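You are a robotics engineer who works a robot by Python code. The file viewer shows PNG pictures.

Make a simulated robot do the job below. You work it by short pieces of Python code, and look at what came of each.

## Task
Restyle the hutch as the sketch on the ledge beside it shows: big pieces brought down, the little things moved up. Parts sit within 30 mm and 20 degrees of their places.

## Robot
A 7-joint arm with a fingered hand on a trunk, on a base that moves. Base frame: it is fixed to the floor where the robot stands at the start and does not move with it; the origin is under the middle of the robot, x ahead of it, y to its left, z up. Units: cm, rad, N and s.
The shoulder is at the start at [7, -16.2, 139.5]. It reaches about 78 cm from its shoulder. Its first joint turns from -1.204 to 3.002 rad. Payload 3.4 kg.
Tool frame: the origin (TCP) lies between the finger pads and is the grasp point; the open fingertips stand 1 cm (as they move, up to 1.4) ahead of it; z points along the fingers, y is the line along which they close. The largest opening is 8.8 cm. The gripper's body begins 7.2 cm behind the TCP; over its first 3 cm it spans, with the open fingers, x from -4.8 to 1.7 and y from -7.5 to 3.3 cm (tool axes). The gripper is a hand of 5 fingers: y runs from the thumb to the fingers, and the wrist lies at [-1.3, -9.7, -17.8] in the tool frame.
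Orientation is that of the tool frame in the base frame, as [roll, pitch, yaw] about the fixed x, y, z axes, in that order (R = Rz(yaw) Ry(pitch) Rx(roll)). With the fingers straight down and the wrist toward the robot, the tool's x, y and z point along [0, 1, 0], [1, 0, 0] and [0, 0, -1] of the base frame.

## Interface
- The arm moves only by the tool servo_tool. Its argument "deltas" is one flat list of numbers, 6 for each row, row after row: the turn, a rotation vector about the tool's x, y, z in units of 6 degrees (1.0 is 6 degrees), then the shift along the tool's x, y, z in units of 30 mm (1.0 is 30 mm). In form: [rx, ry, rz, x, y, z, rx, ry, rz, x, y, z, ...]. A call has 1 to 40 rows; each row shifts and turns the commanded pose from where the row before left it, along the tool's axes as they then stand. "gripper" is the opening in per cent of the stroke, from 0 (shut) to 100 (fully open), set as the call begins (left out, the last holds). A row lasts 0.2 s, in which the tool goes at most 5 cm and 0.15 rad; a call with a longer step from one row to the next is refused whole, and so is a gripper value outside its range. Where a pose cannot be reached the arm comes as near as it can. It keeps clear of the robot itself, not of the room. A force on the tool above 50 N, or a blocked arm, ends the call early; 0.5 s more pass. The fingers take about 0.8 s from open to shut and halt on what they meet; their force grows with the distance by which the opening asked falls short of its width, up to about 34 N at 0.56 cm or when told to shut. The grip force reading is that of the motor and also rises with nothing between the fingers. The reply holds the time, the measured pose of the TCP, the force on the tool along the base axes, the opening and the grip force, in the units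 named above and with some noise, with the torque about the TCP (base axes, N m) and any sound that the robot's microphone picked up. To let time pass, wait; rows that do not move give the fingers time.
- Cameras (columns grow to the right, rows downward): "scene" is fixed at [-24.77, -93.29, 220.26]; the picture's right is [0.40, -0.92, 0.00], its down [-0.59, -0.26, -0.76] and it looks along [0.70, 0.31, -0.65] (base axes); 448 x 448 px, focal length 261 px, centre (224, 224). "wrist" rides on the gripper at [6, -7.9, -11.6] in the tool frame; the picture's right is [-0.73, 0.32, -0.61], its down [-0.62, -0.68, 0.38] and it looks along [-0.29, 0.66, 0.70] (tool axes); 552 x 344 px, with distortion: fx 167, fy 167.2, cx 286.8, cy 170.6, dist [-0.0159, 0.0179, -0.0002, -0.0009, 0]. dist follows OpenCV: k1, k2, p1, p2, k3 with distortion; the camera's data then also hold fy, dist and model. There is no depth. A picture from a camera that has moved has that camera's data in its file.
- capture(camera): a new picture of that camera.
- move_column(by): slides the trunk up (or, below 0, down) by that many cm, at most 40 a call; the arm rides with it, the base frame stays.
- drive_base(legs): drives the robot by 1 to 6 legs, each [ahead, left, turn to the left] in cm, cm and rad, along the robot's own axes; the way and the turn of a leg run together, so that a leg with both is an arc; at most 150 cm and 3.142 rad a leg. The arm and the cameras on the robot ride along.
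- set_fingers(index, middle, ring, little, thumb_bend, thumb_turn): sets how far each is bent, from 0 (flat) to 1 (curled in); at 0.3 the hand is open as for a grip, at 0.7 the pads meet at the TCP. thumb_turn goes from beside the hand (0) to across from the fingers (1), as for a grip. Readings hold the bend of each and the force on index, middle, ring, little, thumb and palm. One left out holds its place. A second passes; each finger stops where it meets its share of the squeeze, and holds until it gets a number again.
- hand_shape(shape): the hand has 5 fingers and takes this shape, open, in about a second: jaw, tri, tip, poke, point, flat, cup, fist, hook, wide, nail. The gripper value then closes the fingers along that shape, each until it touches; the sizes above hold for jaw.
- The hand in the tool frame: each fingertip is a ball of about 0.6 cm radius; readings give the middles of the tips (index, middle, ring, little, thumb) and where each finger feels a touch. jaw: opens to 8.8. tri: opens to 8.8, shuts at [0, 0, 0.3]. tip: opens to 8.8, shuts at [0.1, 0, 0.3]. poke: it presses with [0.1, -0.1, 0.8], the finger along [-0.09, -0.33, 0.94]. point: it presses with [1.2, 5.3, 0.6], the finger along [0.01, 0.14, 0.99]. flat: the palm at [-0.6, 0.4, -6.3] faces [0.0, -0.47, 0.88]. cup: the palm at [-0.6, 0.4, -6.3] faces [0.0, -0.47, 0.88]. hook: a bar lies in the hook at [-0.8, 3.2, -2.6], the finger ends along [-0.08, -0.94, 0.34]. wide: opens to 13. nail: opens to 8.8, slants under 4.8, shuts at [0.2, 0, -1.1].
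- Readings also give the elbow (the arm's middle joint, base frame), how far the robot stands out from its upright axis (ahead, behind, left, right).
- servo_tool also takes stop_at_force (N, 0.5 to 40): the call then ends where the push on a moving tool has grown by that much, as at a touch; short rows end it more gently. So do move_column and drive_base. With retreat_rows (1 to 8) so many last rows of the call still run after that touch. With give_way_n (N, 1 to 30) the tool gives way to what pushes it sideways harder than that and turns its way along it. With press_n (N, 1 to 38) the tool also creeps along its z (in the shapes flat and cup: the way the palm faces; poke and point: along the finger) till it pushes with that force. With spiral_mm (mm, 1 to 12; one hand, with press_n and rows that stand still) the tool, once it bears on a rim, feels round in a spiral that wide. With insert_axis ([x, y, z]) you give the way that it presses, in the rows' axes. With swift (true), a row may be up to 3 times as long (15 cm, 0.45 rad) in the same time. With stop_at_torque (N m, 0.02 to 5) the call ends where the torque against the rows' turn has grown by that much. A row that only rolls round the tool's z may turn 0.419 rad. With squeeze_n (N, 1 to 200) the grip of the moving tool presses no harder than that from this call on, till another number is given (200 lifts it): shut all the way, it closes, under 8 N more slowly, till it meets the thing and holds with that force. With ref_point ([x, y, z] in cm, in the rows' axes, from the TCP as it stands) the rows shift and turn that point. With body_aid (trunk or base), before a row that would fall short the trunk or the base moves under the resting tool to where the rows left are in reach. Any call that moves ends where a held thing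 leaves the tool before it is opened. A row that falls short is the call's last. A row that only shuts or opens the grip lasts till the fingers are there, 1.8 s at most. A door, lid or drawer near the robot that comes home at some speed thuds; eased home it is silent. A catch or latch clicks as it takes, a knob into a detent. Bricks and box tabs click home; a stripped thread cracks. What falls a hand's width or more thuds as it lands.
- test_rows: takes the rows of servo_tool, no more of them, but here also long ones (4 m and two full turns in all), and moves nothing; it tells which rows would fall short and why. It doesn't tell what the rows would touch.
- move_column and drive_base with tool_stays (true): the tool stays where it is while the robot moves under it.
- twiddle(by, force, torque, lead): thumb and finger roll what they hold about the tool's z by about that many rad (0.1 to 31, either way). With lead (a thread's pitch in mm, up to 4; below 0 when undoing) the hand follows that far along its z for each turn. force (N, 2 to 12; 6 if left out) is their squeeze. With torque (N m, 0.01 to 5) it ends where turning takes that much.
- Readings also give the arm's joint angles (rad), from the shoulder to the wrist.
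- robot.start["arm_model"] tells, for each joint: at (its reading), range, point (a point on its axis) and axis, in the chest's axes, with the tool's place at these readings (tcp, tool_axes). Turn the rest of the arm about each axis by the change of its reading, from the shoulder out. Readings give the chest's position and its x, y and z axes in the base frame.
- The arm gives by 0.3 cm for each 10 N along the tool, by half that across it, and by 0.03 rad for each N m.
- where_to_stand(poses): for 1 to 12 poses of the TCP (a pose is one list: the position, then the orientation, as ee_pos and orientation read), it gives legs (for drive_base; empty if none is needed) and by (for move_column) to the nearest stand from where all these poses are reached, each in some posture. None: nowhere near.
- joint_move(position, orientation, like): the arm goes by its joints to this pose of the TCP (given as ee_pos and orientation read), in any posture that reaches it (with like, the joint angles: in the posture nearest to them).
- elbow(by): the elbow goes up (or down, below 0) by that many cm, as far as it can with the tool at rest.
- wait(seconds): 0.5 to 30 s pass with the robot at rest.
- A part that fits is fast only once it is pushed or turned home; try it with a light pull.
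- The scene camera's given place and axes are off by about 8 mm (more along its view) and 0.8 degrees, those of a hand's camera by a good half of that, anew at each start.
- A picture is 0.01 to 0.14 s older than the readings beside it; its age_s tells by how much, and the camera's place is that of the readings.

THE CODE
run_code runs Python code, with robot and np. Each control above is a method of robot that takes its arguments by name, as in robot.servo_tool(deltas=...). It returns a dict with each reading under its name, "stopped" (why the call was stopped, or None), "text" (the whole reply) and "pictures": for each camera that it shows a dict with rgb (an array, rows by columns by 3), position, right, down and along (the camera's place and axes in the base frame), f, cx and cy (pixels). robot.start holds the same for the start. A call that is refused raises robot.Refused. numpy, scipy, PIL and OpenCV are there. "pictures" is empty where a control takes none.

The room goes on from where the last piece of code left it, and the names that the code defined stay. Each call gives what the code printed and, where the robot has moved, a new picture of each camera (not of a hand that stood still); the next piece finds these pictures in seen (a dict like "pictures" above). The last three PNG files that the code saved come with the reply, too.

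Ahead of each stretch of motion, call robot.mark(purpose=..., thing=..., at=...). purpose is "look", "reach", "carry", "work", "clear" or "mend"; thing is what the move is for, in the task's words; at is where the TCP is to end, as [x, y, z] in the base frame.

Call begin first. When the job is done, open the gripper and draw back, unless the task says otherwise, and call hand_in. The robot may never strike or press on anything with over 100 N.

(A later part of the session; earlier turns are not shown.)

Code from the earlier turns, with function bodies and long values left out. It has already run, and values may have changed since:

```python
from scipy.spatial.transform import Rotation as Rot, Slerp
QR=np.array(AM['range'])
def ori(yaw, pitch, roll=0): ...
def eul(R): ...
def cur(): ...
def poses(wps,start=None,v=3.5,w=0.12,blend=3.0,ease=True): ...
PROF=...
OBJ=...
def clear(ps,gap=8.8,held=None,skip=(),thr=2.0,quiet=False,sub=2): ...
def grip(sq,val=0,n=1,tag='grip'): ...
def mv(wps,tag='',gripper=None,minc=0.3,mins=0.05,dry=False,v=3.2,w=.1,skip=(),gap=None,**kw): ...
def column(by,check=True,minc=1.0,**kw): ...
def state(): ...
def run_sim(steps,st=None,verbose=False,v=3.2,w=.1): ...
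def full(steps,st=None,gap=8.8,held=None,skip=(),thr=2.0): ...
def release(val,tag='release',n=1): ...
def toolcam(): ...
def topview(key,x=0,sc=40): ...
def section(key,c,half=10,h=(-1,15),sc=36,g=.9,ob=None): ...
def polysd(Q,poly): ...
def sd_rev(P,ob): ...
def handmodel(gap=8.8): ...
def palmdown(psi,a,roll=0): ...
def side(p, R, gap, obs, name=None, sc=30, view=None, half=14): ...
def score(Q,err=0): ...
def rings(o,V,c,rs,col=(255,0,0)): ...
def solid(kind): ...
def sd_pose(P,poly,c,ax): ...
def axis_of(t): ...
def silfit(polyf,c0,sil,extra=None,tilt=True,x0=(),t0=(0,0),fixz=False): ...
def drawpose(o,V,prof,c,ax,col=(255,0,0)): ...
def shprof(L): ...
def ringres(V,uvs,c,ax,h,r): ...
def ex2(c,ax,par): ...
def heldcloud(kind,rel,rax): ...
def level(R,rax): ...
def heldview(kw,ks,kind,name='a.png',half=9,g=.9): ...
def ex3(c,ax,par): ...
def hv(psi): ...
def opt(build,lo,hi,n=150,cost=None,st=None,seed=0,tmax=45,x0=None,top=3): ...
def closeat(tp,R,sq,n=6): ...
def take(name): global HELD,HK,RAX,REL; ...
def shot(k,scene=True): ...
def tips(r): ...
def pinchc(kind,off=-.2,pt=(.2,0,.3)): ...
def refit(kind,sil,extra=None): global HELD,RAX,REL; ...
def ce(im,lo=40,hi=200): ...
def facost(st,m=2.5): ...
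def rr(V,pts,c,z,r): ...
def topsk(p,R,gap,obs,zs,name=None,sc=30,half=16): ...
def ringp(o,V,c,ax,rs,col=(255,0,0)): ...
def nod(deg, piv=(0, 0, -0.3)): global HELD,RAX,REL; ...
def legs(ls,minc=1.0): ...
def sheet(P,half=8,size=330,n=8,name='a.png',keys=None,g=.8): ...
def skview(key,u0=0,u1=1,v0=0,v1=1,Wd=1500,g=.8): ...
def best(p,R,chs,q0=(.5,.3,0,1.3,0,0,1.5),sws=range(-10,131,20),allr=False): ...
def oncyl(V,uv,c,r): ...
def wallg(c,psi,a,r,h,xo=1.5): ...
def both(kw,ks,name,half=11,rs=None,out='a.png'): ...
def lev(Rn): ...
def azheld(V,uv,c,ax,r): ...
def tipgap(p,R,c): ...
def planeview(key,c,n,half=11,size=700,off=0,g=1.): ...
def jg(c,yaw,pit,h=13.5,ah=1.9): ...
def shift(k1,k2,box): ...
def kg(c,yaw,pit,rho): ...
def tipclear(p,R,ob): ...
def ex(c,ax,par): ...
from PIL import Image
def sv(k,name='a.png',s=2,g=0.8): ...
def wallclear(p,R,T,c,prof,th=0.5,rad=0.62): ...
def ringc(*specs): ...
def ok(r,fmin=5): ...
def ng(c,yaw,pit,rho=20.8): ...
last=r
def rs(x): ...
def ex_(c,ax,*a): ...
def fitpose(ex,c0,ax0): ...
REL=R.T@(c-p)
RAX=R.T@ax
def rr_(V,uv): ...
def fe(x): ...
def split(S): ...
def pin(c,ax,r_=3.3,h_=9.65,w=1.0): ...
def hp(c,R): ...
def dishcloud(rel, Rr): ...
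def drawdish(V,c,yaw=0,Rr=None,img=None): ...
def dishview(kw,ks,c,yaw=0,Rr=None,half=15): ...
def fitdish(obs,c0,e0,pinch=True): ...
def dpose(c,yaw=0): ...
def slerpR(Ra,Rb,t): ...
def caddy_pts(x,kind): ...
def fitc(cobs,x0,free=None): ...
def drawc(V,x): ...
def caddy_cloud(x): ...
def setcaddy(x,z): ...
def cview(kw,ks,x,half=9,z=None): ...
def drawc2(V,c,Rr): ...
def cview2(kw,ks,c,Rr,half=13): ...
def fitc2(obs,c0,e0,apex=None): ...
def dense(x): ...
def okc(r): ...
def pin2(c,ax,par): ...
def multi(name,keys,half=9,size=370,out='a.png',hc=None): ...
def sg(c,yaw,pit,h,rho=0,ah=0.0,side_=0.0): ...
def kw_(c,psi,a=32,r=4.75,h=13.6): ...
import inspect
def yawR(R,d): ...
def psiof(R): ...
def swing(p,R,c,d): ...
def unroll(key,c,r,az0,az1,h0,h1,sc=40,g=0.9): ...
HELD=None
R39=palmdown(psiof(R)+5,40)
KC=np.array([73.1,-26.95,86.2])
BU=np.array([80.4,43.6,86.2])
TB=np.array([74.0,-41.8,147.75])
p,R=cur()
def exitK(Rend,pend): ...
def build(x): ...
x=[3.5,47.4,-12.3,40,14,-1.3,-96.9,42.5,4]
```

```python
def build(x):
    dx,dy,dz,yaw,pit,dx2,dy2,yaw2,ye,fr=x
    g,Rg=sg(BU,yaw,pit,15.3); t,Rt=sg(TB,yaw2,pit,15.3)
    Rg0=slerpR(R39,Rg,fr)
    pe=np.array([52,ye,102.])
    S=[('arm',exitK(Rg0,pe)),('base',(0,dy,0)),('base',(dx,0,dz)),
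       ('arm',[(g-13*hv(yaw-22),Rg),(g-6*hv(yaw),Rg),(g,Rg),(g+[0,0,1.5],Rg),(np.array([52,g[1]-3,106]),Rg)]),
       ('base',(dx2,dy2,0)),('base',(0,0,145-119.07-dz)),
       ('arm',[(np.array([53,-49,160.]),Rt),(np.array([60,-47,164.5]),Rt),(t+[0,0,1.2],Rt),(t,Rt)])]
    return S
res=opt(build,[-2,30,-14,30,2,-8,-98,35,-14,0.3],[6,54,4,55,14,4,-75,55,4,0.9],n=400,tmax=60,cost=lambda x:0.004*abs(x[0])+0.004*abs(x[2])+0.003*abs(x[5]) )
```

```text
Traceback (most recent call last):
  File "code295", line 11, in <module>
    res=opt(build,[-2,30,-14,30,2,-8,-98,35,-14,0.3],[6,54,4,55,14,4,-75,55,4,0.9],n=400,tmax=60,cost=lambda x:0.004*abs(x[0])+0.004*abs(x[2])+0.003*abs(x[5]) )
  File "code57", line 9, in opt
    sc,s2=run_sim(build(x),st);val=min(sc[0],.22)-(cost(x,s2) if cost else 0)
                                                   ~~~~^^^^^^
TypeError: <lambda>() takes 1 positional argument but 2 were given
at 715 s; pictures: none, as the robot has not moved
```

```python
res=opt(build,[-2,30,-14,30,2,-8,-98,35,-14,0.3],[6,54,4,55,14,4,-75,55,4,0.9],n=400,tmax=60,cost=lambda x,s:0.003*abs(x[0])+0.003*abs(x[2])+0.003*abs(x[5]) )
```

```text
0.103 [  0.1  43.2  -7.4  42.3  14.    0.7 -82.7  39.6 -10.2   0.6] 0.13 {'lim': 0.14, 'j': 7.0, 'sig': 5.6, 'j2': 1.45, 'j6': -0.32, 'j4': 0.97, 'step': 0.2} [ 1.81  0.66 -1.18  1.13  0.91 -0.88  1.93]
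0.097 [  0.2  43.7  -6.8  45.7  14.   -1.7 -84.9  37.1  -9.4   0.6] 0.12 {'lim': 0.14, 'j': 7.0, 'sig': 4.7, 'j2': 1.44, 'j6': -0.19, 'j4': 0.91, 'step': 0.21} [ 1.83  0.55 -1.21  1.    0.85 -0.87  1.98]
0.091 [  0.1  41.6  -7.7  48.1  14.   -0.1 -83.8  37.8 -12.6   0.5] 0.11 {'lim': 0.16, 'j': 4.0, 'sig': 4.23, 'j2': 1.47, 'j6': -0.18, 'j4': 0.91, 'step': 0.22} [ 1.82  0.59 -1.2   1.12  0.82 -0.92  2.03]
400 tries
at 715 s; pictures: none, as the robot has not moved
```

```python
x=[0,44,-7.5,42,13,0,-85,42,-9,0.6]
S=build(x)
full(S[:4],gap=3.9,skip=('o:bud',))
full([('arm',S[0][1][2:])],gap=3.9)
```

```text
arm {'lim': 0.23, 'j': 6.0, 'sig': 9.12, 'j2': 1.4, 'j6': -0.84, 'j4': 1.14, 'step': 0.17} err 0 step 0.17 end [ 1.13  1.4  -1.51  2.25 -0.1  -0.99  2.53] sw 99
 arm {'lim': 0.11, 'j': 7.0, 'sig': 5.51, 'j2': 1.42, 'j6': -0.29, 'j4': 0.95, 'step': 0.2} err 0 step 0.2 end [ 1.26  1.42 -1.36  2.36  0.11 -0.87  2.89] sw 91
score 0.11 {'lim': 0.11, 'j': 7.0, 'sig': 5.51, 'j2': 1.42, 'j6': -0.29, 'j4': 0.95, 'step': 0.2}
clear(16 rows): [(-2.3, 'o:crock', 'fing', 0)]
clear(16 rows): [(-1.5, 'chandle', 'fing', 6)]
clear(4 rows): []
clear(22 rows): [(0.9, 'mid', 'cam', 11.5)]
forearm: []
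 arm {'lim': 0.24, 'j': 6.0, 'sig': 9.12, 'j2': 1.4, 'j6': -0.86, 'j4': 1.14, 'step': 0.18} err 0 step 0.18 end [ 1.13  1.4  -1.51  2.25 -0.1  -0.99  2.53] sw 99
score 0.15 {'lim': 0.24, 'j': 6.0, 'sig': 9.12, 'j2': 1.4, 'j6': -0.86, 'j4': 1.14, 'step': 0.18}
clear(14 rows): [(-2.2, 'o:crock', 'fing', 0)]
forearm: []
at 715 s; pictures: none, as the robot has not moved
```

```python
g,Rg=sg(BU,42,12,14.7)
Rg0=slerpR(R39,Rg,0.6)
W_=exitK(Rg0,np.array([52,-9,110.])); W_[3]=(np.array([57,-15,105.5]),W_[3][1])
S=[('arm',W_),('base',(0,44,0)),('base',(0,0,-7.5)),('arm',[(g-13*hv(20),Rg),(g-6*hv(42),Rg),(g,Rg),(g+[0,0,1.2],Rg),(np.array([52,g[1]-3,105]),Rg)])]
full(S,gap=3.9,skip=('o:bud',))
ps=poses([W_[2],W_[3],W_[4]],start=(W_[1][0],W_[1][1]),v=3.2,w=0.1)
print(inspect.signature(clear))
```

```text
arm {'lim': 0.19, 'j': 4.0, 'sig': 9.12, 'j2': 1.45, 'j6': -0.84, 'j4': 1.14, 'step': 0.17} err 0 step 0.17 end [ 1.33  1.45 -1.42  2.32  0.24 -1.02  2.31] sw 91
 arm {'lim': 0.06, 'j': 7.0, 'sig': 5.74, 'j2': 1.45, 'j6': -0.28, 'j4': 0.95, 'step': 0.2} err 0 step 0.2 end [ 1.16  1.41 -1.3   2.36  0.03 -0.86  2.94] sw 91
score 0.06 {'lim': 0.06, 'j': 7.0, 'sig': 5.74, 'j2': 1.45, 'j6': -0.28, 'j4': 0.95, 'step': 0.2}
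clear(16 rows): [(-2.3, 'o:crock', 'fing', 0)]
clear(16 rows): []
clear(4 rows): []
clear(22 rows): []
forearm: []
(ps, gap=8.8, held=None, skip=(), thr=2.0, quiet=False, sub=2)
at 715 s; pictures: none, as the robot has not moved
```

```python
c_=clear(ps,gap=3.9)
r=mv(W_,'exit crock',gap=3.9,skip=('o:crock',),mins=0.0)
shot(161)
robot.mark(purpose='reach',thing='bud vase',at=[float(v) for v in g])
r=legs([(0,44)])
shot(162)
Vw,Vs=both('W161','S161','crock',half=13)
Image.open('a.png').save('b.png')
multi('bud',['W162','S162'],half=13,size=500)
```

```text
clear(14 rows): [(1.4, 'o:crock', 'fing', 0)]
clear(16 rows): []
  joints 0.16 {'lim': 0.19, 'j': 4.0, 'sig': 9.12, 'j2': 1.45, 'j6': -0.84, 'j4': 1.14, 'step': 0.17} step 0.17
exit crock t 719.7 pos [52.0, -9.11, 109.9] F [0.7, -0.4, 0.5] M [-0.01, 0.01, -0.01] gap 3.87 ff [0.1, 0.0, 0.1, 0.1, 0.1, 0.0] q [1.26, 1.433, -1.344, 2.313, 0.239, -1.018, 2.297] elb [13.84, -27.53, 117.96] base [0.66, 19.01, -0.008] chz 119.23  
clear(24 rows): []
drive t 722.7 pos [52.01, 34.6, 109.97] F [-0.2, 0.1, 0.0] M [0.0, 0.02, -0.01] gap 3.87 ff [0.1, 0.0, 0.0, 0.0, 0.0, 0.0] q [1.262, 1.431, -1.344, 2.314, 0.239, -1.021, 2.295] elb [13.84, 16.55, 117.61] base [0.76, 62.9, -0.014] chz 119.2
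at 723 s; pictures: scene, wrist, b.png, a.png
```

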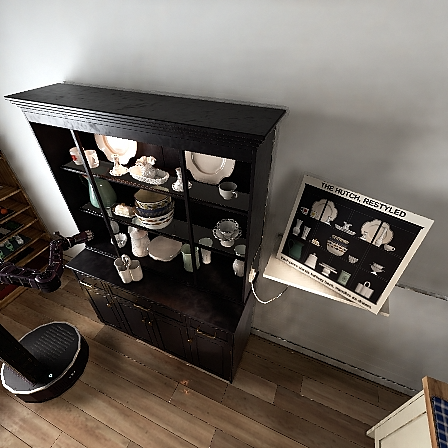

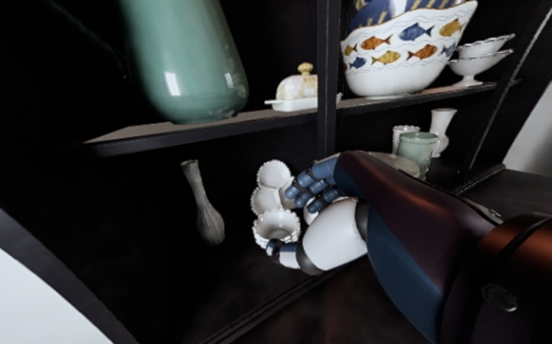

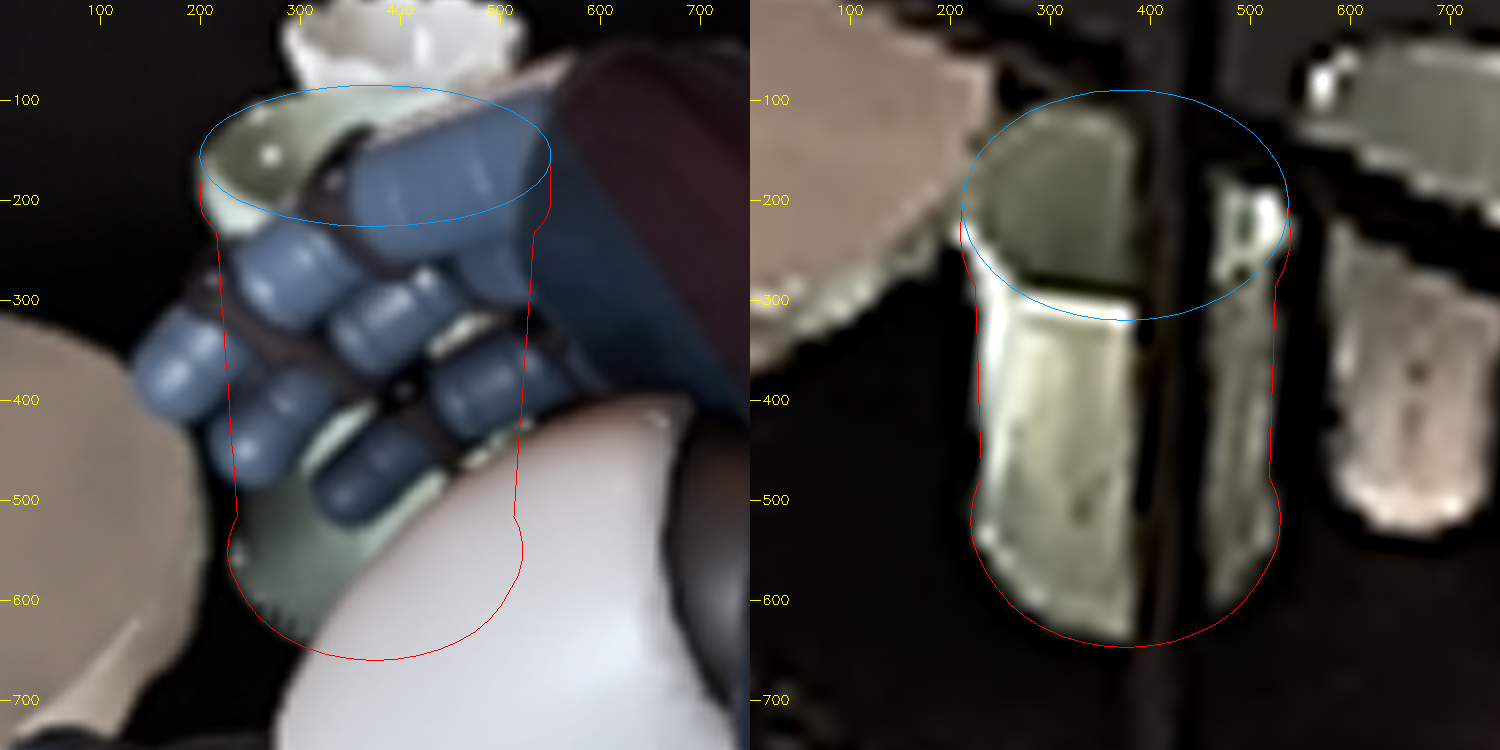

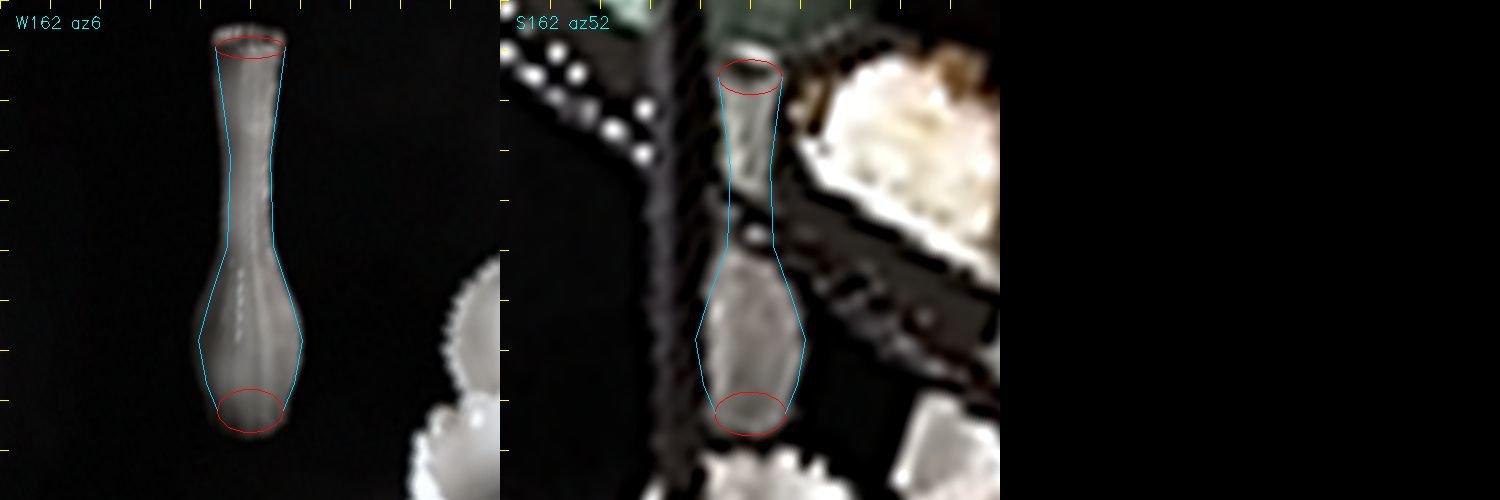

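```python
PROF['bud']=[(0,2.2),(2,2.6),(5,3.0),(8,2.3),(11,1.3),(16,1.2),(22.2,1.7)]
BU=np.array([80.4,43.75,86.2]); OBJ['bud']=('bud',BU[0],BU[1],86.2)
g,Rg=sg(BU,42,12,14.7)
r=column(-7.5)
r=mv([(g-13*hv(20),Rg),(g-5*hv(42),Rg)],'pre bud',gripper=70,gap=6.2,mins=0.0)
shot(163)
multi('bud',['W163','S163','W162'],half=13,size=500)
```

```text
clear(5 rows): []
column t 724.2 pos [51.96, 34.7, 102.52] F [0.6, -0.3, 0.4] M [-0.01, -0.03, -0.02] gap 3.87 ff [0.0, 0.1, 0.0, 0.1, 0.0, 0.0] q [1.241, 1.431, -1.321, 2.316, 0.241, -1.023, 2.292] elb [13.55, 16.73, 110.24] base [0.76, 62.91, -0.014] chz 111.65  
clear(11 rows): []
  joints 0.16 {'lim': 0.2, 'j': 4.0, 'sig': 6.35, 'j2': 1.44, 'j6': -0.33, 'j4': 1.14, 'step': 0.17} step 0.17
pre bud t 727.2 pos [76.54, 40.39, 100.99] F [0.4, 0.0, 0.0] M [-0.02, -0.02, 0.02] gap 6.19 ff [0.1, 0.0, 0.0, 0.0, 0.1, 0.0] q [1.234, 0.682, -1.208, 1.115, 0.272, -0.333, 2.464] elb [31.68, 29.35, 103.98] base [0.76, 62.9, -0.014] chz 111.6
at 727 s; pictures: scene, wrist, a.png
```

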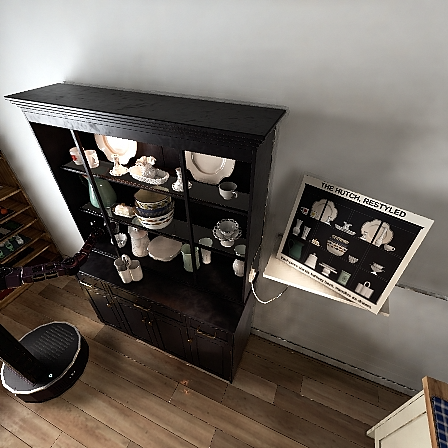

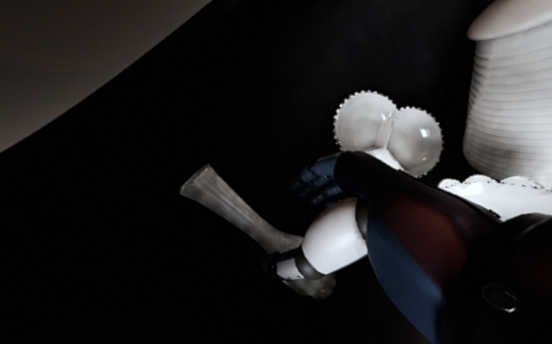

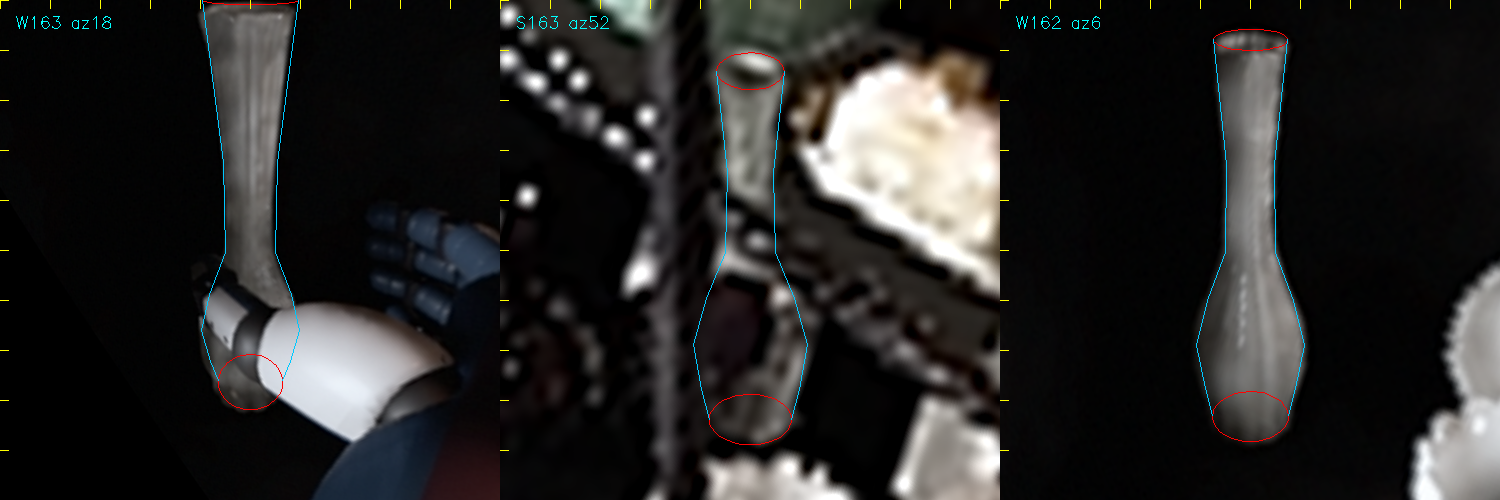

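```python
BU=np.array([80.45,43.85,86.2]); OBJ['bud']=('bud',BU[0],BU[1],86.2)
g,Rg=sg(BU,42,12,14.7,ah=0.3); print(g, sg(BU,42,12,14.7)[0])
r=mv([(g,Rg,1.8)],'in',gap=6.2,skip=('o:bud',),mins=0.0)
r=closeat(g,Rg,10,n=7)
take('bud'); HK='bud'
shot(164)
Vw,Vs=heldview('W164','S164','bud',half=14)
```

```text
[ 80.53  43.92 100.94] [ 80.3   43.72 100.94]
clear(5 rows): []
  joints 0.23 {'lim': 0.53, 'j': 7.0, 'sig': 4.83, 'j2': 0.7, 'j6': -0.27, 'j4': 0.86, 'step': 0.09} step 0.09
in t 728.6 pos [80.48, 43.73, 100.82] F [-0.7, -0.4, -0.7] M [-0.01, 0.0, 0.02] gap 6.19 ff [0.1, 0.0, 0.0, 0.0, 0.1, 0.1] q [1.299, 0.482, -1.239, 0.822, 0.307, -0.257, 2.412] elb [34.83, 34.56, 104.82] base [0.76, 62.9, -0.014] chz 111.6  
close t 730.4 pos [80.42, 43.85, 100.83] F [0.0, -1.2, 0.0] M [0.01, -0.01, 0.02] gap 1.34 ff [1.0, 0.9, 0.6, 0.0, 2.2, 0.0] q [1.3, 0.476, -1.237, 0.82, 0.307, -0.26, 2.41] elb [35.01, 34.42, 104.53] base [0.76, 62.9, -0.014] chz 111.6  
   [[0.5, 1.28, 0.4], [-0.91, 1.13, 0.46], [-2.23, 1.32, 0.15], [-3.57, 0.85, -0.99], [-0.02, -1.96, 0.3]] [[0.47, 0.79, 0.33], [-0.92, 0.78, 0.41], [-2.37, 0.9, 0.19], None, [-0.02, -1.33, 0.35]] [-0.02, -0.36, 0.12] 4.5
held base [80.45 43.85 86.2 ] axis [-0.  0.  1.]
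at 730 s; pictures: scene, wrist, a.png
```

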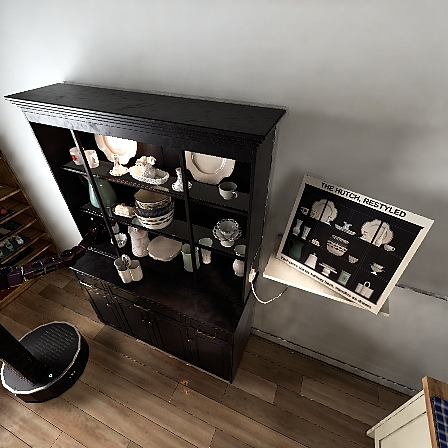

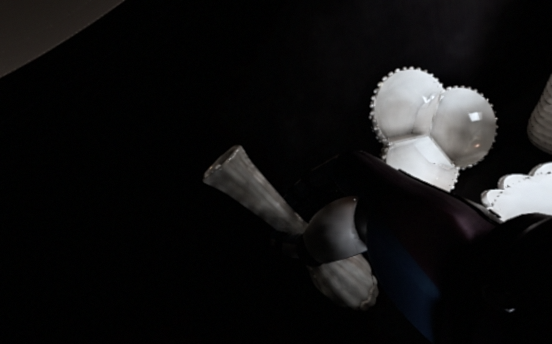

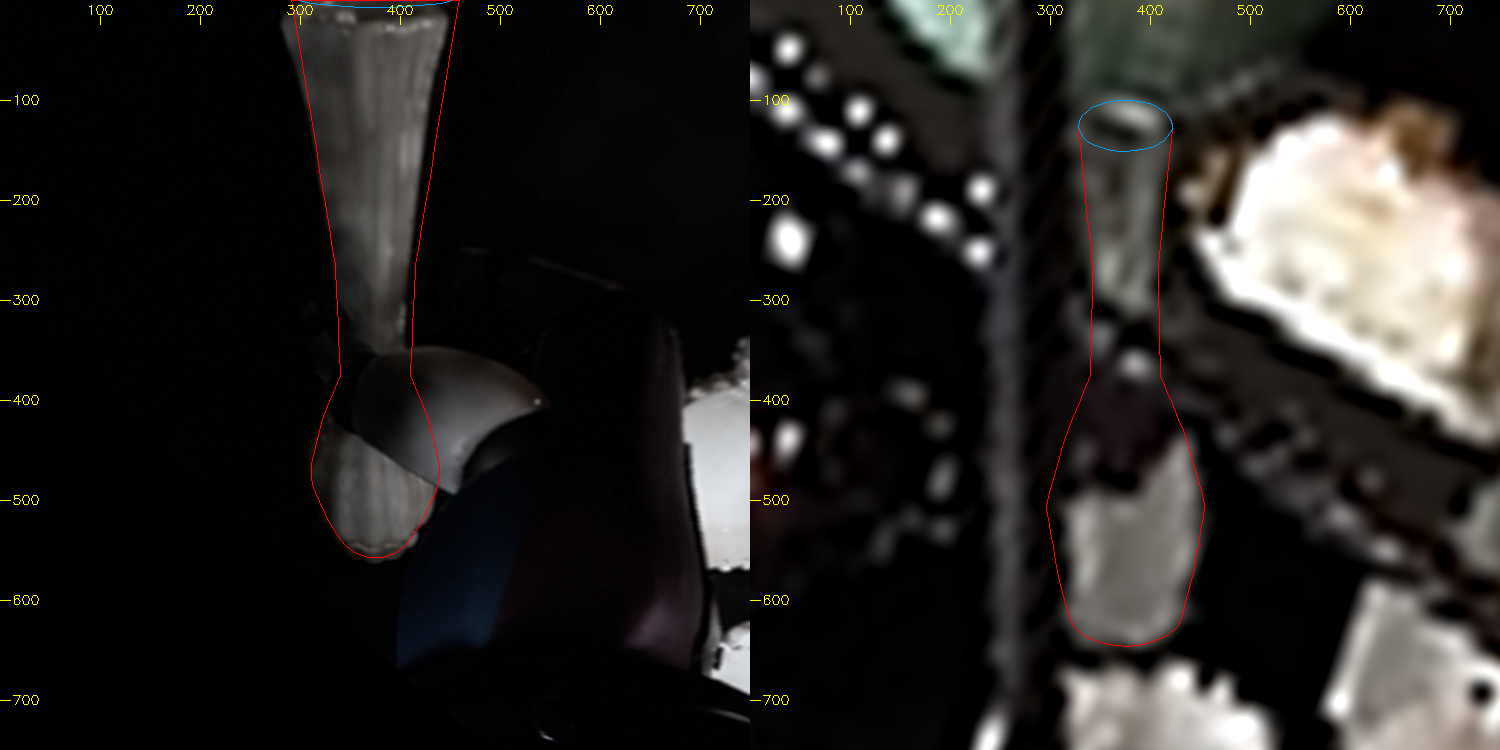

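```python
r=grip(10,n=3)
take_=None
p,R=cur()
robot.mark(purpose='carry',thing='bud vase',at=[float(v) for v in sg(TB,42,12,14.7)[0]])
r=mv([(p+[0,0,1.3],R,0.7)],'lift',gap=2.0,minc=-0.3,mins=0.0)
shot(165)
Vw,Vs=heldview('W165','S165','bud',half=14)
p,R=cur()
def build(x):
    ex,ez,dx2,dy2,yaw2,ye=x
    Rl=lev(R); Rt=yawR(Rl,yaw2-psiof(Rl)); Rx=yawR(Rl,-8)
    S=[('arm',[(np.array([66,42.5,103]),R),(np.array([ex,ye,ez]),Rx)]),('base',(0,0,145-111.6)),
       ('base',(dx2,dy2,0)),
       ('arm',[hp([53.5,-47,146.],Rt),hp([60,-46,149.3],Rt),hp(TB+[-6,-1.5,1.4],Rt),hp(TB+[0,0,1.0],Rt),hp(TB,Rt)])]
    return S
res=opt(build,[50,103,-4,-98,35,34],[53,118,2,-75,55,46],n=300,tmax=40,cost=lambda x,s:0.004*abs(x[2]))
```

```text
grip t 731.2 pos [80.43, 43.88, 100.81] F [-0.4, 0.2, -0.1] M [-0.05, -0.01, -0.04] gap 1.46 ff [4.7, 3.4, 2.3, 0.0, 10.3, 0.0] q [1.3, 0.476, -1.237, 0.82, 0.305, -0.26, 2.41] elb [34.95, 34.65, 105.22] base [0.76, 62.9, -0.014] chz 111.6  
  gf 9.8 tips [[0.57, 1.17, 0.38], [-0.88, 1.3, 0.31], [-2.45, 1.39, -0.02], [-3.49, 0.95, -0.92], [-0.01, -1.7, 0.32]] [('touch', [[0.52, 0.82, 0.29], [-0.87, 0.82, 0.28], [-2.38, 0.98, 0.12], None, [-0.01, -1.23, 0.31]])]
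clear(4 rows): [(-0.0, 'floor', 'HELD', 0)]
  joints 0.2 {'lim': 0.58, 'j': 7.0, 'sig': 4.53, 'j2': 0.53, 'j6': -0.26, 'j4': 0.82, 'step': 0.05} step 0.05
lift t 732.5 pos [80.66, 43.93, 102.3] F [-0.1, 0.0, -1.7] M [0.0, 0.02, -0.03] gap 1.45 ff [4.6, 3.5, 1.3, 0.0, 9.8, 0.0] q [1.332, 0.487, -1.264, 0.841, 0.356, -0.283, 2.391] elb [35.01, 34.24, 105.61] base [0.76, 62.9, -0.014] chz 111.57  
held base [80.67 43.95 87.67] axis [ 0. -0.  1.]
0.125 [ 52.7 106.7  -0.3 -93.9  55.   36.9] 0.13 {'lim': 0.13, 'j': 7.0, 'sig': 4.5, 'j2': 1.44, 'j6': -0.28, 'j4': 0.84, 'step': 0.2} [ 1.69  0.47 -0.94  1.04  1.01 -0.82  1.67]
0.124 [ 52.5 107.7  -0.3 -92.2  51.4  38.7] 0.13 {'lim': 0.13, 'j': 4.0, 'sig': 4.5, 'j2': 1.38, 'j6': -0.28, 'j4': 0.84, 'step': 0.2} [ 1.68  0.49 -0.95  1.07  0.93 -0.85  1.75]
0.124 [ 53.  107.5  -0.4 -95.9  54.6  37. ] 0.13 {'lim': 0.16, 'j': 7.0, 'sig': 4.5, 'j2': 1.43, 'j6': -0.28, 'j4': 0.84, 'step': 0.2} [ 1.69  0.43 -0.96  1.04  0.95 -0.82  1.73]
300 tries
at 732 s; pictures: scene, wrist, a.png
```

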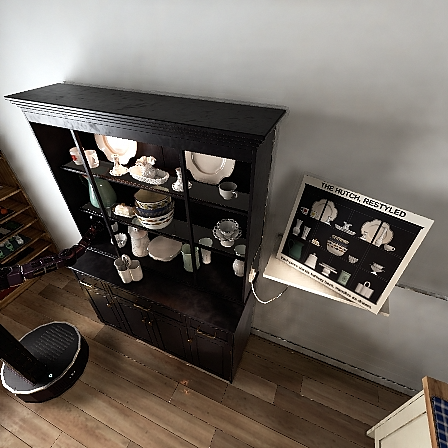

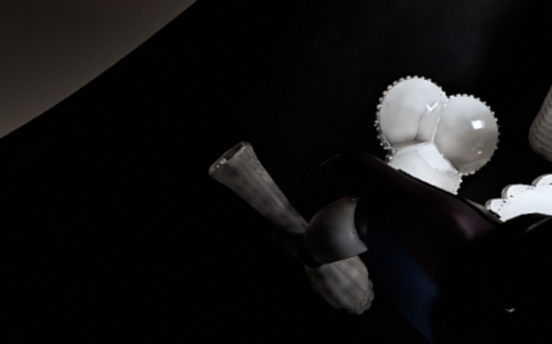

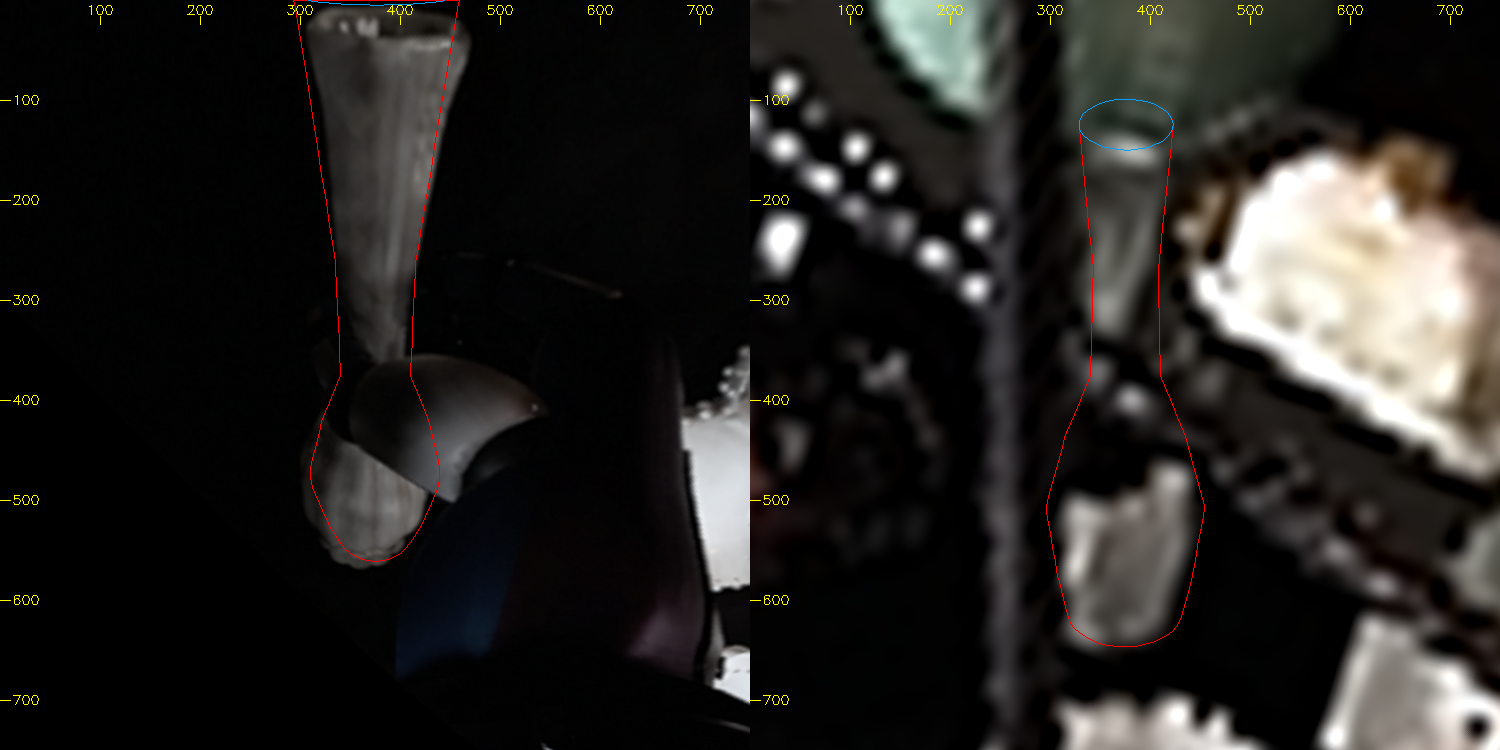

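```python
Rl=lev(R); Rx=yawR(Rl,-5)
r=mv([(np.array([66,42.0,102.7]),R),(np.array([52.3,38,107.5]),Rx)],'out',gap=2.0,mins=0.0); print(r['stopped'])
shot(166)
Vw,Vs=heldview('W166','S166','bud',half=15)
```

```text
clear(12 rows): [(1.3, 'floor', 'HELD', 0)]
  joints 0.13 {'lim': 0.15, 'j': 4.0, 'sig': 4.5, 'j2': 1.45, 'j6': -0.28, 'j4': 0.84, 'step': 0.2} step 0.2
out t 735.3 pos [52.48, 38.15, 107.51] F [0.9, 0.6, -1.4] M [0.0, -0.01, 0.01] gap 1.39 ff [4.6, 3.6, 1.0, 0.0, 9.4, 0.1] q [0.981, 1.4, -1.002, 2.349, 0.18, -0.932, 2.812] elb [13.8, 16.9, 108.74] base [0.76, 62.9, -0.014] chz 111.86  
None
held base [52.39 38.16 92.88] axis [ 0.01 -0.    1.  ]
at 735 s; pictures: scene, wrist, a.png
```

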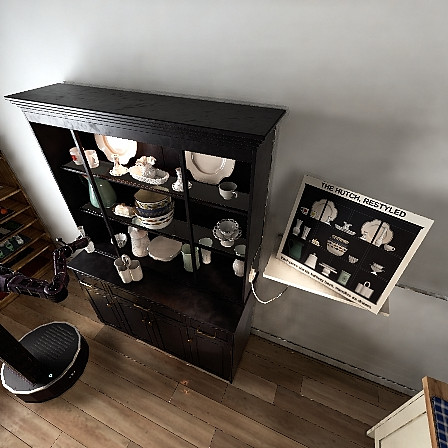

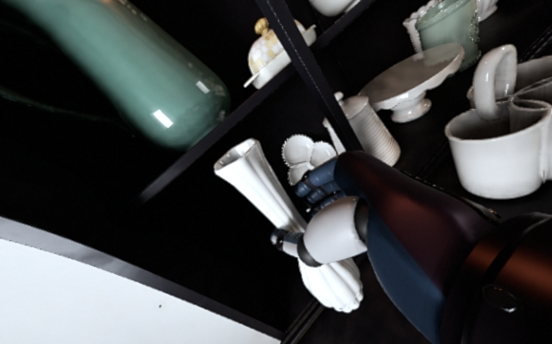

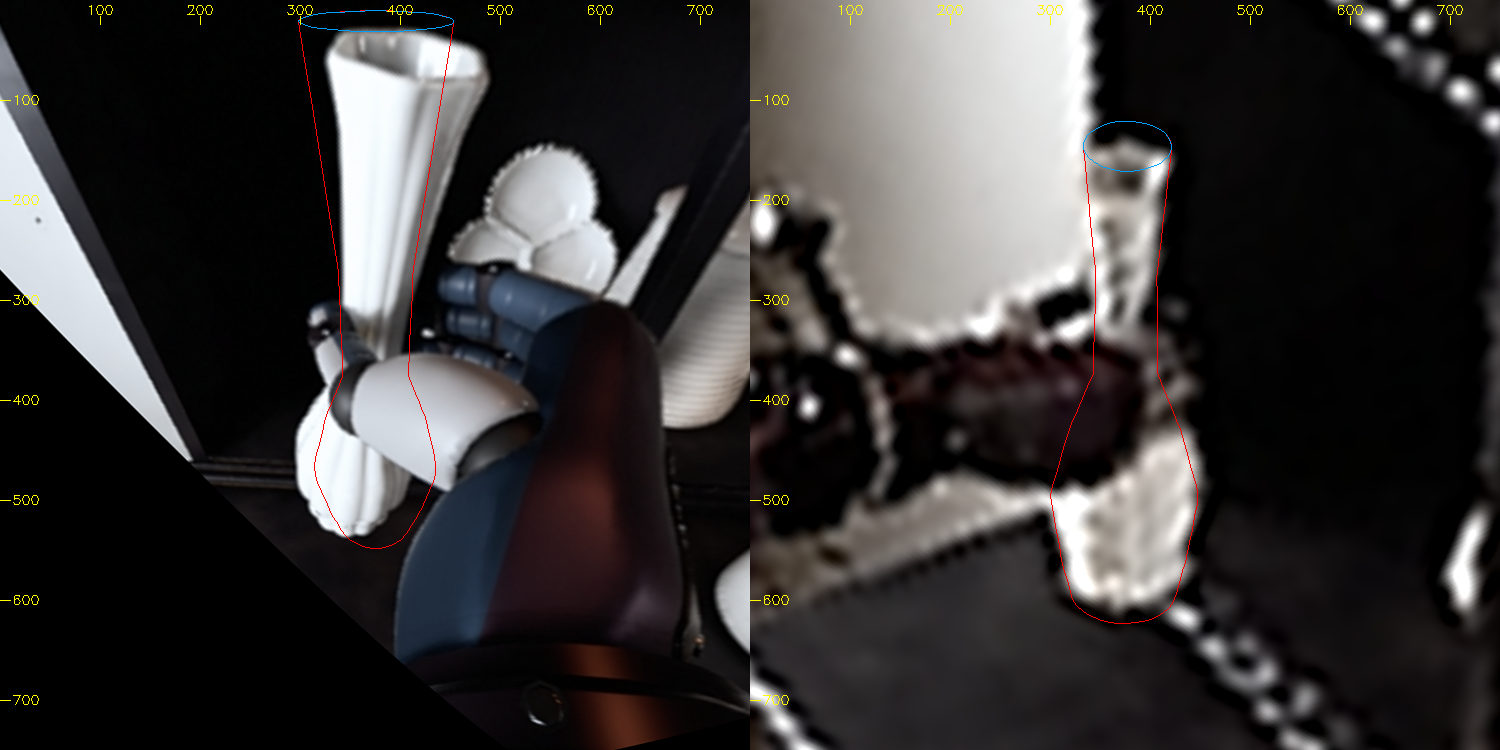

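```python
PROF['bud']=[(0,2.2),(2,2.6),(5,3.0),(8,2.3),(11,1.3),(14,1.12),(17,1.2),(20,1.4),(21.9,1.7)]
sil=[(Vw,[(340,150),(343,250),(297,460),(305,505),(450,150),(415,260),(405,330),(397,500),(350,537)]),
     (Vs,[(400,280),(450,480),(430,580),(300,510),(318,590),(375,607),(343,260)])]
out=refit('bud',sil,ringc((Vw,[(327,55),(365,30),(430,38),(488,70),(440,80),(380,70)],1.7,21.9,1.0)))
Vw,Vs=heldview('W166','S166','bud',half=15)
print(REL,RAX); tips(last)
```

```text
Traceback (most recent call last):
  File "code304", line 4, in <module>
    out=refit('bud',sil,ringc((Vw,[(327,55),(365,30),(430,38),(488,70),(440,80),(380,70)],1.7,21.9,1.0)))
  File "code63", line 11, in refit
    c,ax,_=silfit(lambda x:solid(kind),p+R@REL,sil,extra,t0=(-a[1],a[0]));REL=R.T@(c-p);RAX=R.T@ax;HELD=heldcloud(kind,REL,RAX)
           ~~~~~~^^^^^^^^^^^^^^^^^^^^^^^^^^^^^^^^^^^^^^^^^^^^^^^^^^^^^^^^
  File "code49", line 7, in silfit
    rays=[(ray(V,uv),w) for V,uvs,w in sil for uv in uvs];c0=np.array(c0,float)
                            ^^^^^^^
ValueError: not enough values to unpack (expected 3, got 2)
at 735 s; pictures: none, as the robot has not moved
```

```python
sil=[(s_[0],s_[1],w_) for s_,w_ in zip(sil,(1.0,0.4))]
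out=refit('bud',sil,ringc((Vw,[(327,55),(365,30),(430,38),(488,70),(440,80),(380,70)],1.7,21.9,1.0)))
Vw,Vs=heldview('W166','S166','bud',half=15)
print(REL,RAX); tips(last)
```

```text
fit c [52.99 39.69 92.8 ] axis [-0.05 -0.1   0.99] tilt 6.5 par [] rms 0.1
held base [52.99 39.69 92.8 ] axis [-0.05 -0.1   0.99]
[-14.1   -0.85   4.43] [ 0.95  0.05 -0.31]
   [[0.55, 1.19, 0.32], [-0.94, 1.16, 0.4], [-2.37, 1.11, 0.01], [-3.49, 0.95, -0.92], [-0.01, -1.7, 0.32]] [[0.47, 0.83, 0.08], [-0.99, 0.92, 0.42], [-2.2, 0.8, 0.23], None, [-0.04, -1.24, 0.24]] mean None gf 9.5
at 735 s; pictures: a.png
```

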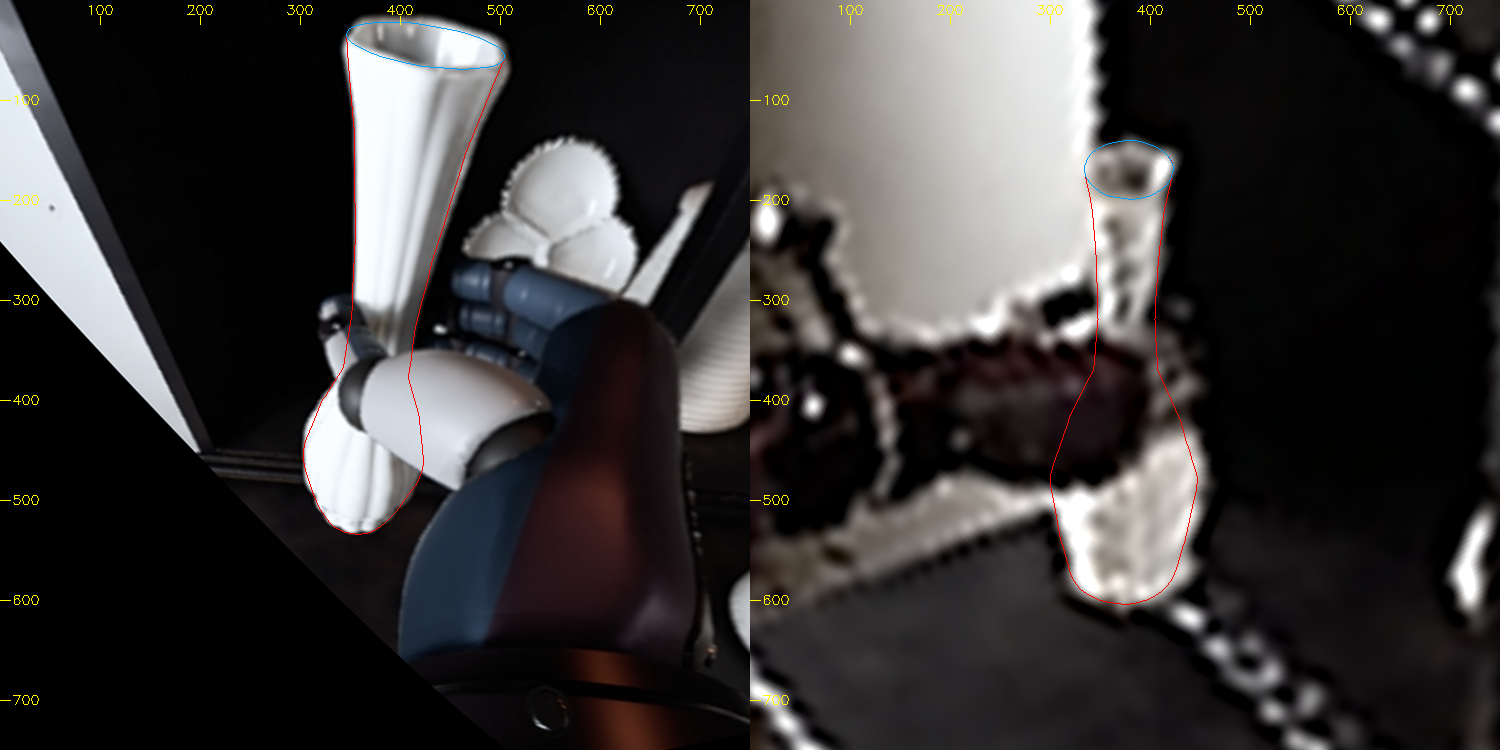

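```python
p,R=cur()
Rl=lev(R); print(eul(Rl), Rl[:,2], psiof(Rl))
for yaw2,fr in ((42,1.0),(50,1.0),(35,1.0),(42,0.6)):
    Rt=yawR(slerpR(R,Rl,fr),yaw2-psiof(Rl)); Ri=yawR(R,yaw2-psiof(R))
    S=[('base',(0,0,33.2)),('base',(0,-91,0)),
       ('arm',[hp([53.5,-48,146.],Ri),hp([60,-46.5,148.9],Ri),hp(TB+[-6,-1.5,1.1],Ri),hp(TB+[0,0,0.7],Rt),hp(TB,Rt)])]
    print(yaw2,fr); full(S,gap=2.0,held=HELD,thr=2.5)
```

```text
[2.9787826664926103, -1.2539158338306993, 0.8083188428968471] [ 0.76  0.57 -0.31] 36.50542324491908
42 1.0
 arm {'lim': 0.15, 'j': 6.0, 'sig': 8.01, 'j2': 1.43, 'j6': -0.93, 'j4': 1.1, 'step': 0.17} err 0 step 0.17 end [ 1.74  0.48 -1.01  1.1   0.76 -0.99  1.85] sw 61
score 0.15 {'lim': 0.15, 'j': 6.0, 'sig': 8.01, 'j2': 1.43, 'j6': -0.93, 'j4': 1.1, 'step': 0.17}
clear(13 rows): []
clear(32 rows): []
clear(16 rows): [(-0.2, 'top', 'HELD', 15), (0.0, 'head', 'cam', 14)]
forearm: []
50 1.0
 arm {'lim': 0.16, 'j': 4.0, 'sig': 6.78, 'j2': 1.43, 'j6': -0.89, 'j4': 1.02, 'step': 0.17} err 0 step 0.17 end [ 1.74  0.49 -0.99  1.02  0.97 -0.89  1.63] sw 59
score 0.16 {'lim': 0.16, 'j': 4.0, 'sig': 6.78, 'j2': 1.43, 'j6': -0.89, 'j4': 1.02, 'step': 0.17}
clear(13 rows): []
clear(32 rows): []
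clear(16 rows): [(-0.2, 'top', 'HELD', 15), (0.0, 'head', 'cam', 14)]
forearm: []
35 1.0
 arm {'lim': -0.02, 'j': 6.0, 'sig': 8.44, 'j2': 1.43, 'j6': -0.93, 'j4': 1.13, 'step': 0.17} err 0 step 0.17 end [ 1.74  0.45 -1.02  1.13  0.61 -1.09  2.  ] sw 62
score -0.02 {'lim': -0.02, 'j': 6.0, 'sig': 8.44, 'j2': 1.43, 'j6': -0.93, 'j4': 1.13, 'step': 0.17}
clear(13 rows): []
clear(32 rows): []
clear(16 rows): [(-0.2, 'top', 'HELD', 15), (0.0, 'head', 'cam', 14), (1.4, 'postR', 'cam', 15)]
forearm: []
42 0.6
 arm {'lim': 0.15, 'j': 6.0, 'sig': 8.15, 'j2': 1.43, 'j6': -0.93, 'j4': 1.13, 'step': 0.16} err 0 step 0.16 end [ 1.72  0.5  -0.99  1.13  0.75 -0.97  1.89] sw 60
score 0.15 {'lim': 0.15, 'j': 6.0, 'sig': 8.15, 'j2': 1.43, 'j6': -0.93, 'j4': 1.13, 'step': 0.16}
clear(13 rows): []
clear(32 rows): []
clear(16 rows): [(-0.2, 'top', 'HELD', 15), (0.4, 'head', 'cam', 14), (2.4, 'o:cup', 'HELD', 13)]
forearm: []
at 735 s; pictures: none, as the robot has not moved
```

```python
def pitchR(R,d):
    h=hv(psiof(R)); axs=np.array([-h[1],h[0],0]); return Rot.from_rotvec(axs*np.radians(d)).as_matrix()@R
def pitof(R): return np.degrees(np.arcsin(-R[2,2]))
for yaw2,pit in ((44,12),(44,14),(44,10)):
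    Rt=yawR(pitchR(Rl,pit-pitof(Rl)),yaw2-psiof(Rl))
    S=[('base',(0,0,33.2)),('base',(0,-91,0)),
       ('arm',[hp([54.5,-48,146.],Rt),hp([60,-46,148.9],Rt),hp(TB+[-6,-0.7,1.1],Rt),hp(TB+[0,0,0.9],Rt),hp(TB,Rt)])]
    print(yaw2,pit,pitof(Rt)); full(S,gap=2.0,held=HELD,thr=2.5)
r=column(33.2); print(r['stopped'])
if not r['stopped']:
    r=legs([(0,-91)])
shot(167)
Vw,Vs=heldview('W167','S167','bud',half=15)
```

```text
44 12 12.000000000000004
 arm {'lim': 0.16, 'j': 4.0, 'sig': 8.32, 'j2': 1.43, 'j6': -0.91, 'j4': 1.22, 'step': 0.15} err 0 step 0.15 end [ 1.67  0.56 -0.97  1.22  0.74 -0.91  1.93] sw 60
score 0.16 {'lim': 0.16, 'j': 4.0, 'sig': 8.32, 'j2': 1.43, 'j6': -0.91, 'j4': 1.22, 'step': 0.15}
clear(13 rows): []
clear(32 rows): []
clear(16 rows): [(-0.4, 'top', 'HELD', 15), (1.4, 'head', 'cam', 14)]
forearm: []
44 14 14.0
 arm {'lim': 0.16, 'j': 4.0, 'sig': 8.18, 'j2': 1.43, 'j6': -0.93, 'j4': 1.18, 'step': 0.16} err 0 step 0.16 end [ 1.69  0.53 -0.98  1.18  0.76 -0.93  1.89] sw 60
score 0.16 {'lim': 0.16, 'j': 4.0, 'sig': 8.18, 'j2': 1.43, 'j6': -0.93, 'j4': 1.18, 'step': 0.16}
clear(13 rows): []
clear(32 rows): []
clear(16 rows): [(-0.3, 'top', 'HELD', 15), (0.9, 'head', 'cam', 13.5)]
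forearm: []
44 10 10.000000000000005
 arm {'lim': 0.16, 'j': 4.0, 'sig': 8.33, 'j2': 1.43, 'j6': -0.89, 'j4': 1.27, 'step': 0.15} err 0 step 0.15 end [ 1.64  0.59 -0.97  1.27  0.72 -0.89  1.98] sw 60
score 0.16 {'lim': 0.16, 'j': 4.0, 'sig': 8.33, 'j2': 1.43, 'j6': -0.89, 'j4': 1.27, 'step': 0.15}
clear(13 rows): []
clear(32 rows): []
clear(16 rows): [(-0.5, 'top', 'HELD', 15), (2.0, 'head', 'cam', 14)]
forearm: []
clear(18 rows): []
column t 740.1 pos [52.37, 37.99, 140.73] F [-0.2, -1.3, -0.7] M [0.01, 0.03, -0.01] gap 1.27 ff [4.9, 3.7, 0.8, 0.0, 9.5, 0.0] q [1.033, 1.407, -1.047, 2.349, 0.188, -0.929, 2.815] elb [14.09, 16.81, 142.1] base [0.76, 62.9, -0.014] chz 144.73  
None
clear(47 rows): []
drive t 745.8 pos [51.27, -54.7, 140.7] F [0.0, 0.4, -1.8] M [-0.02, 0.01, 0.02] gap 1.45 ff [5.0, 4.1, 0.8, 0.1, 9.7, 0.1] q [1.035, 1.403, -1.047, 2.351, 0.192, -0.934, 2.812] elb [12.83, -75.2, 142.44] base [-0.43, -29.02, -0.029] chz 144.55  
held base [ 51.82 -53.12 125.99] axis [-0.05 -0.11  0.99]
at 746 s; pictures: scene, wrist, a.png
```

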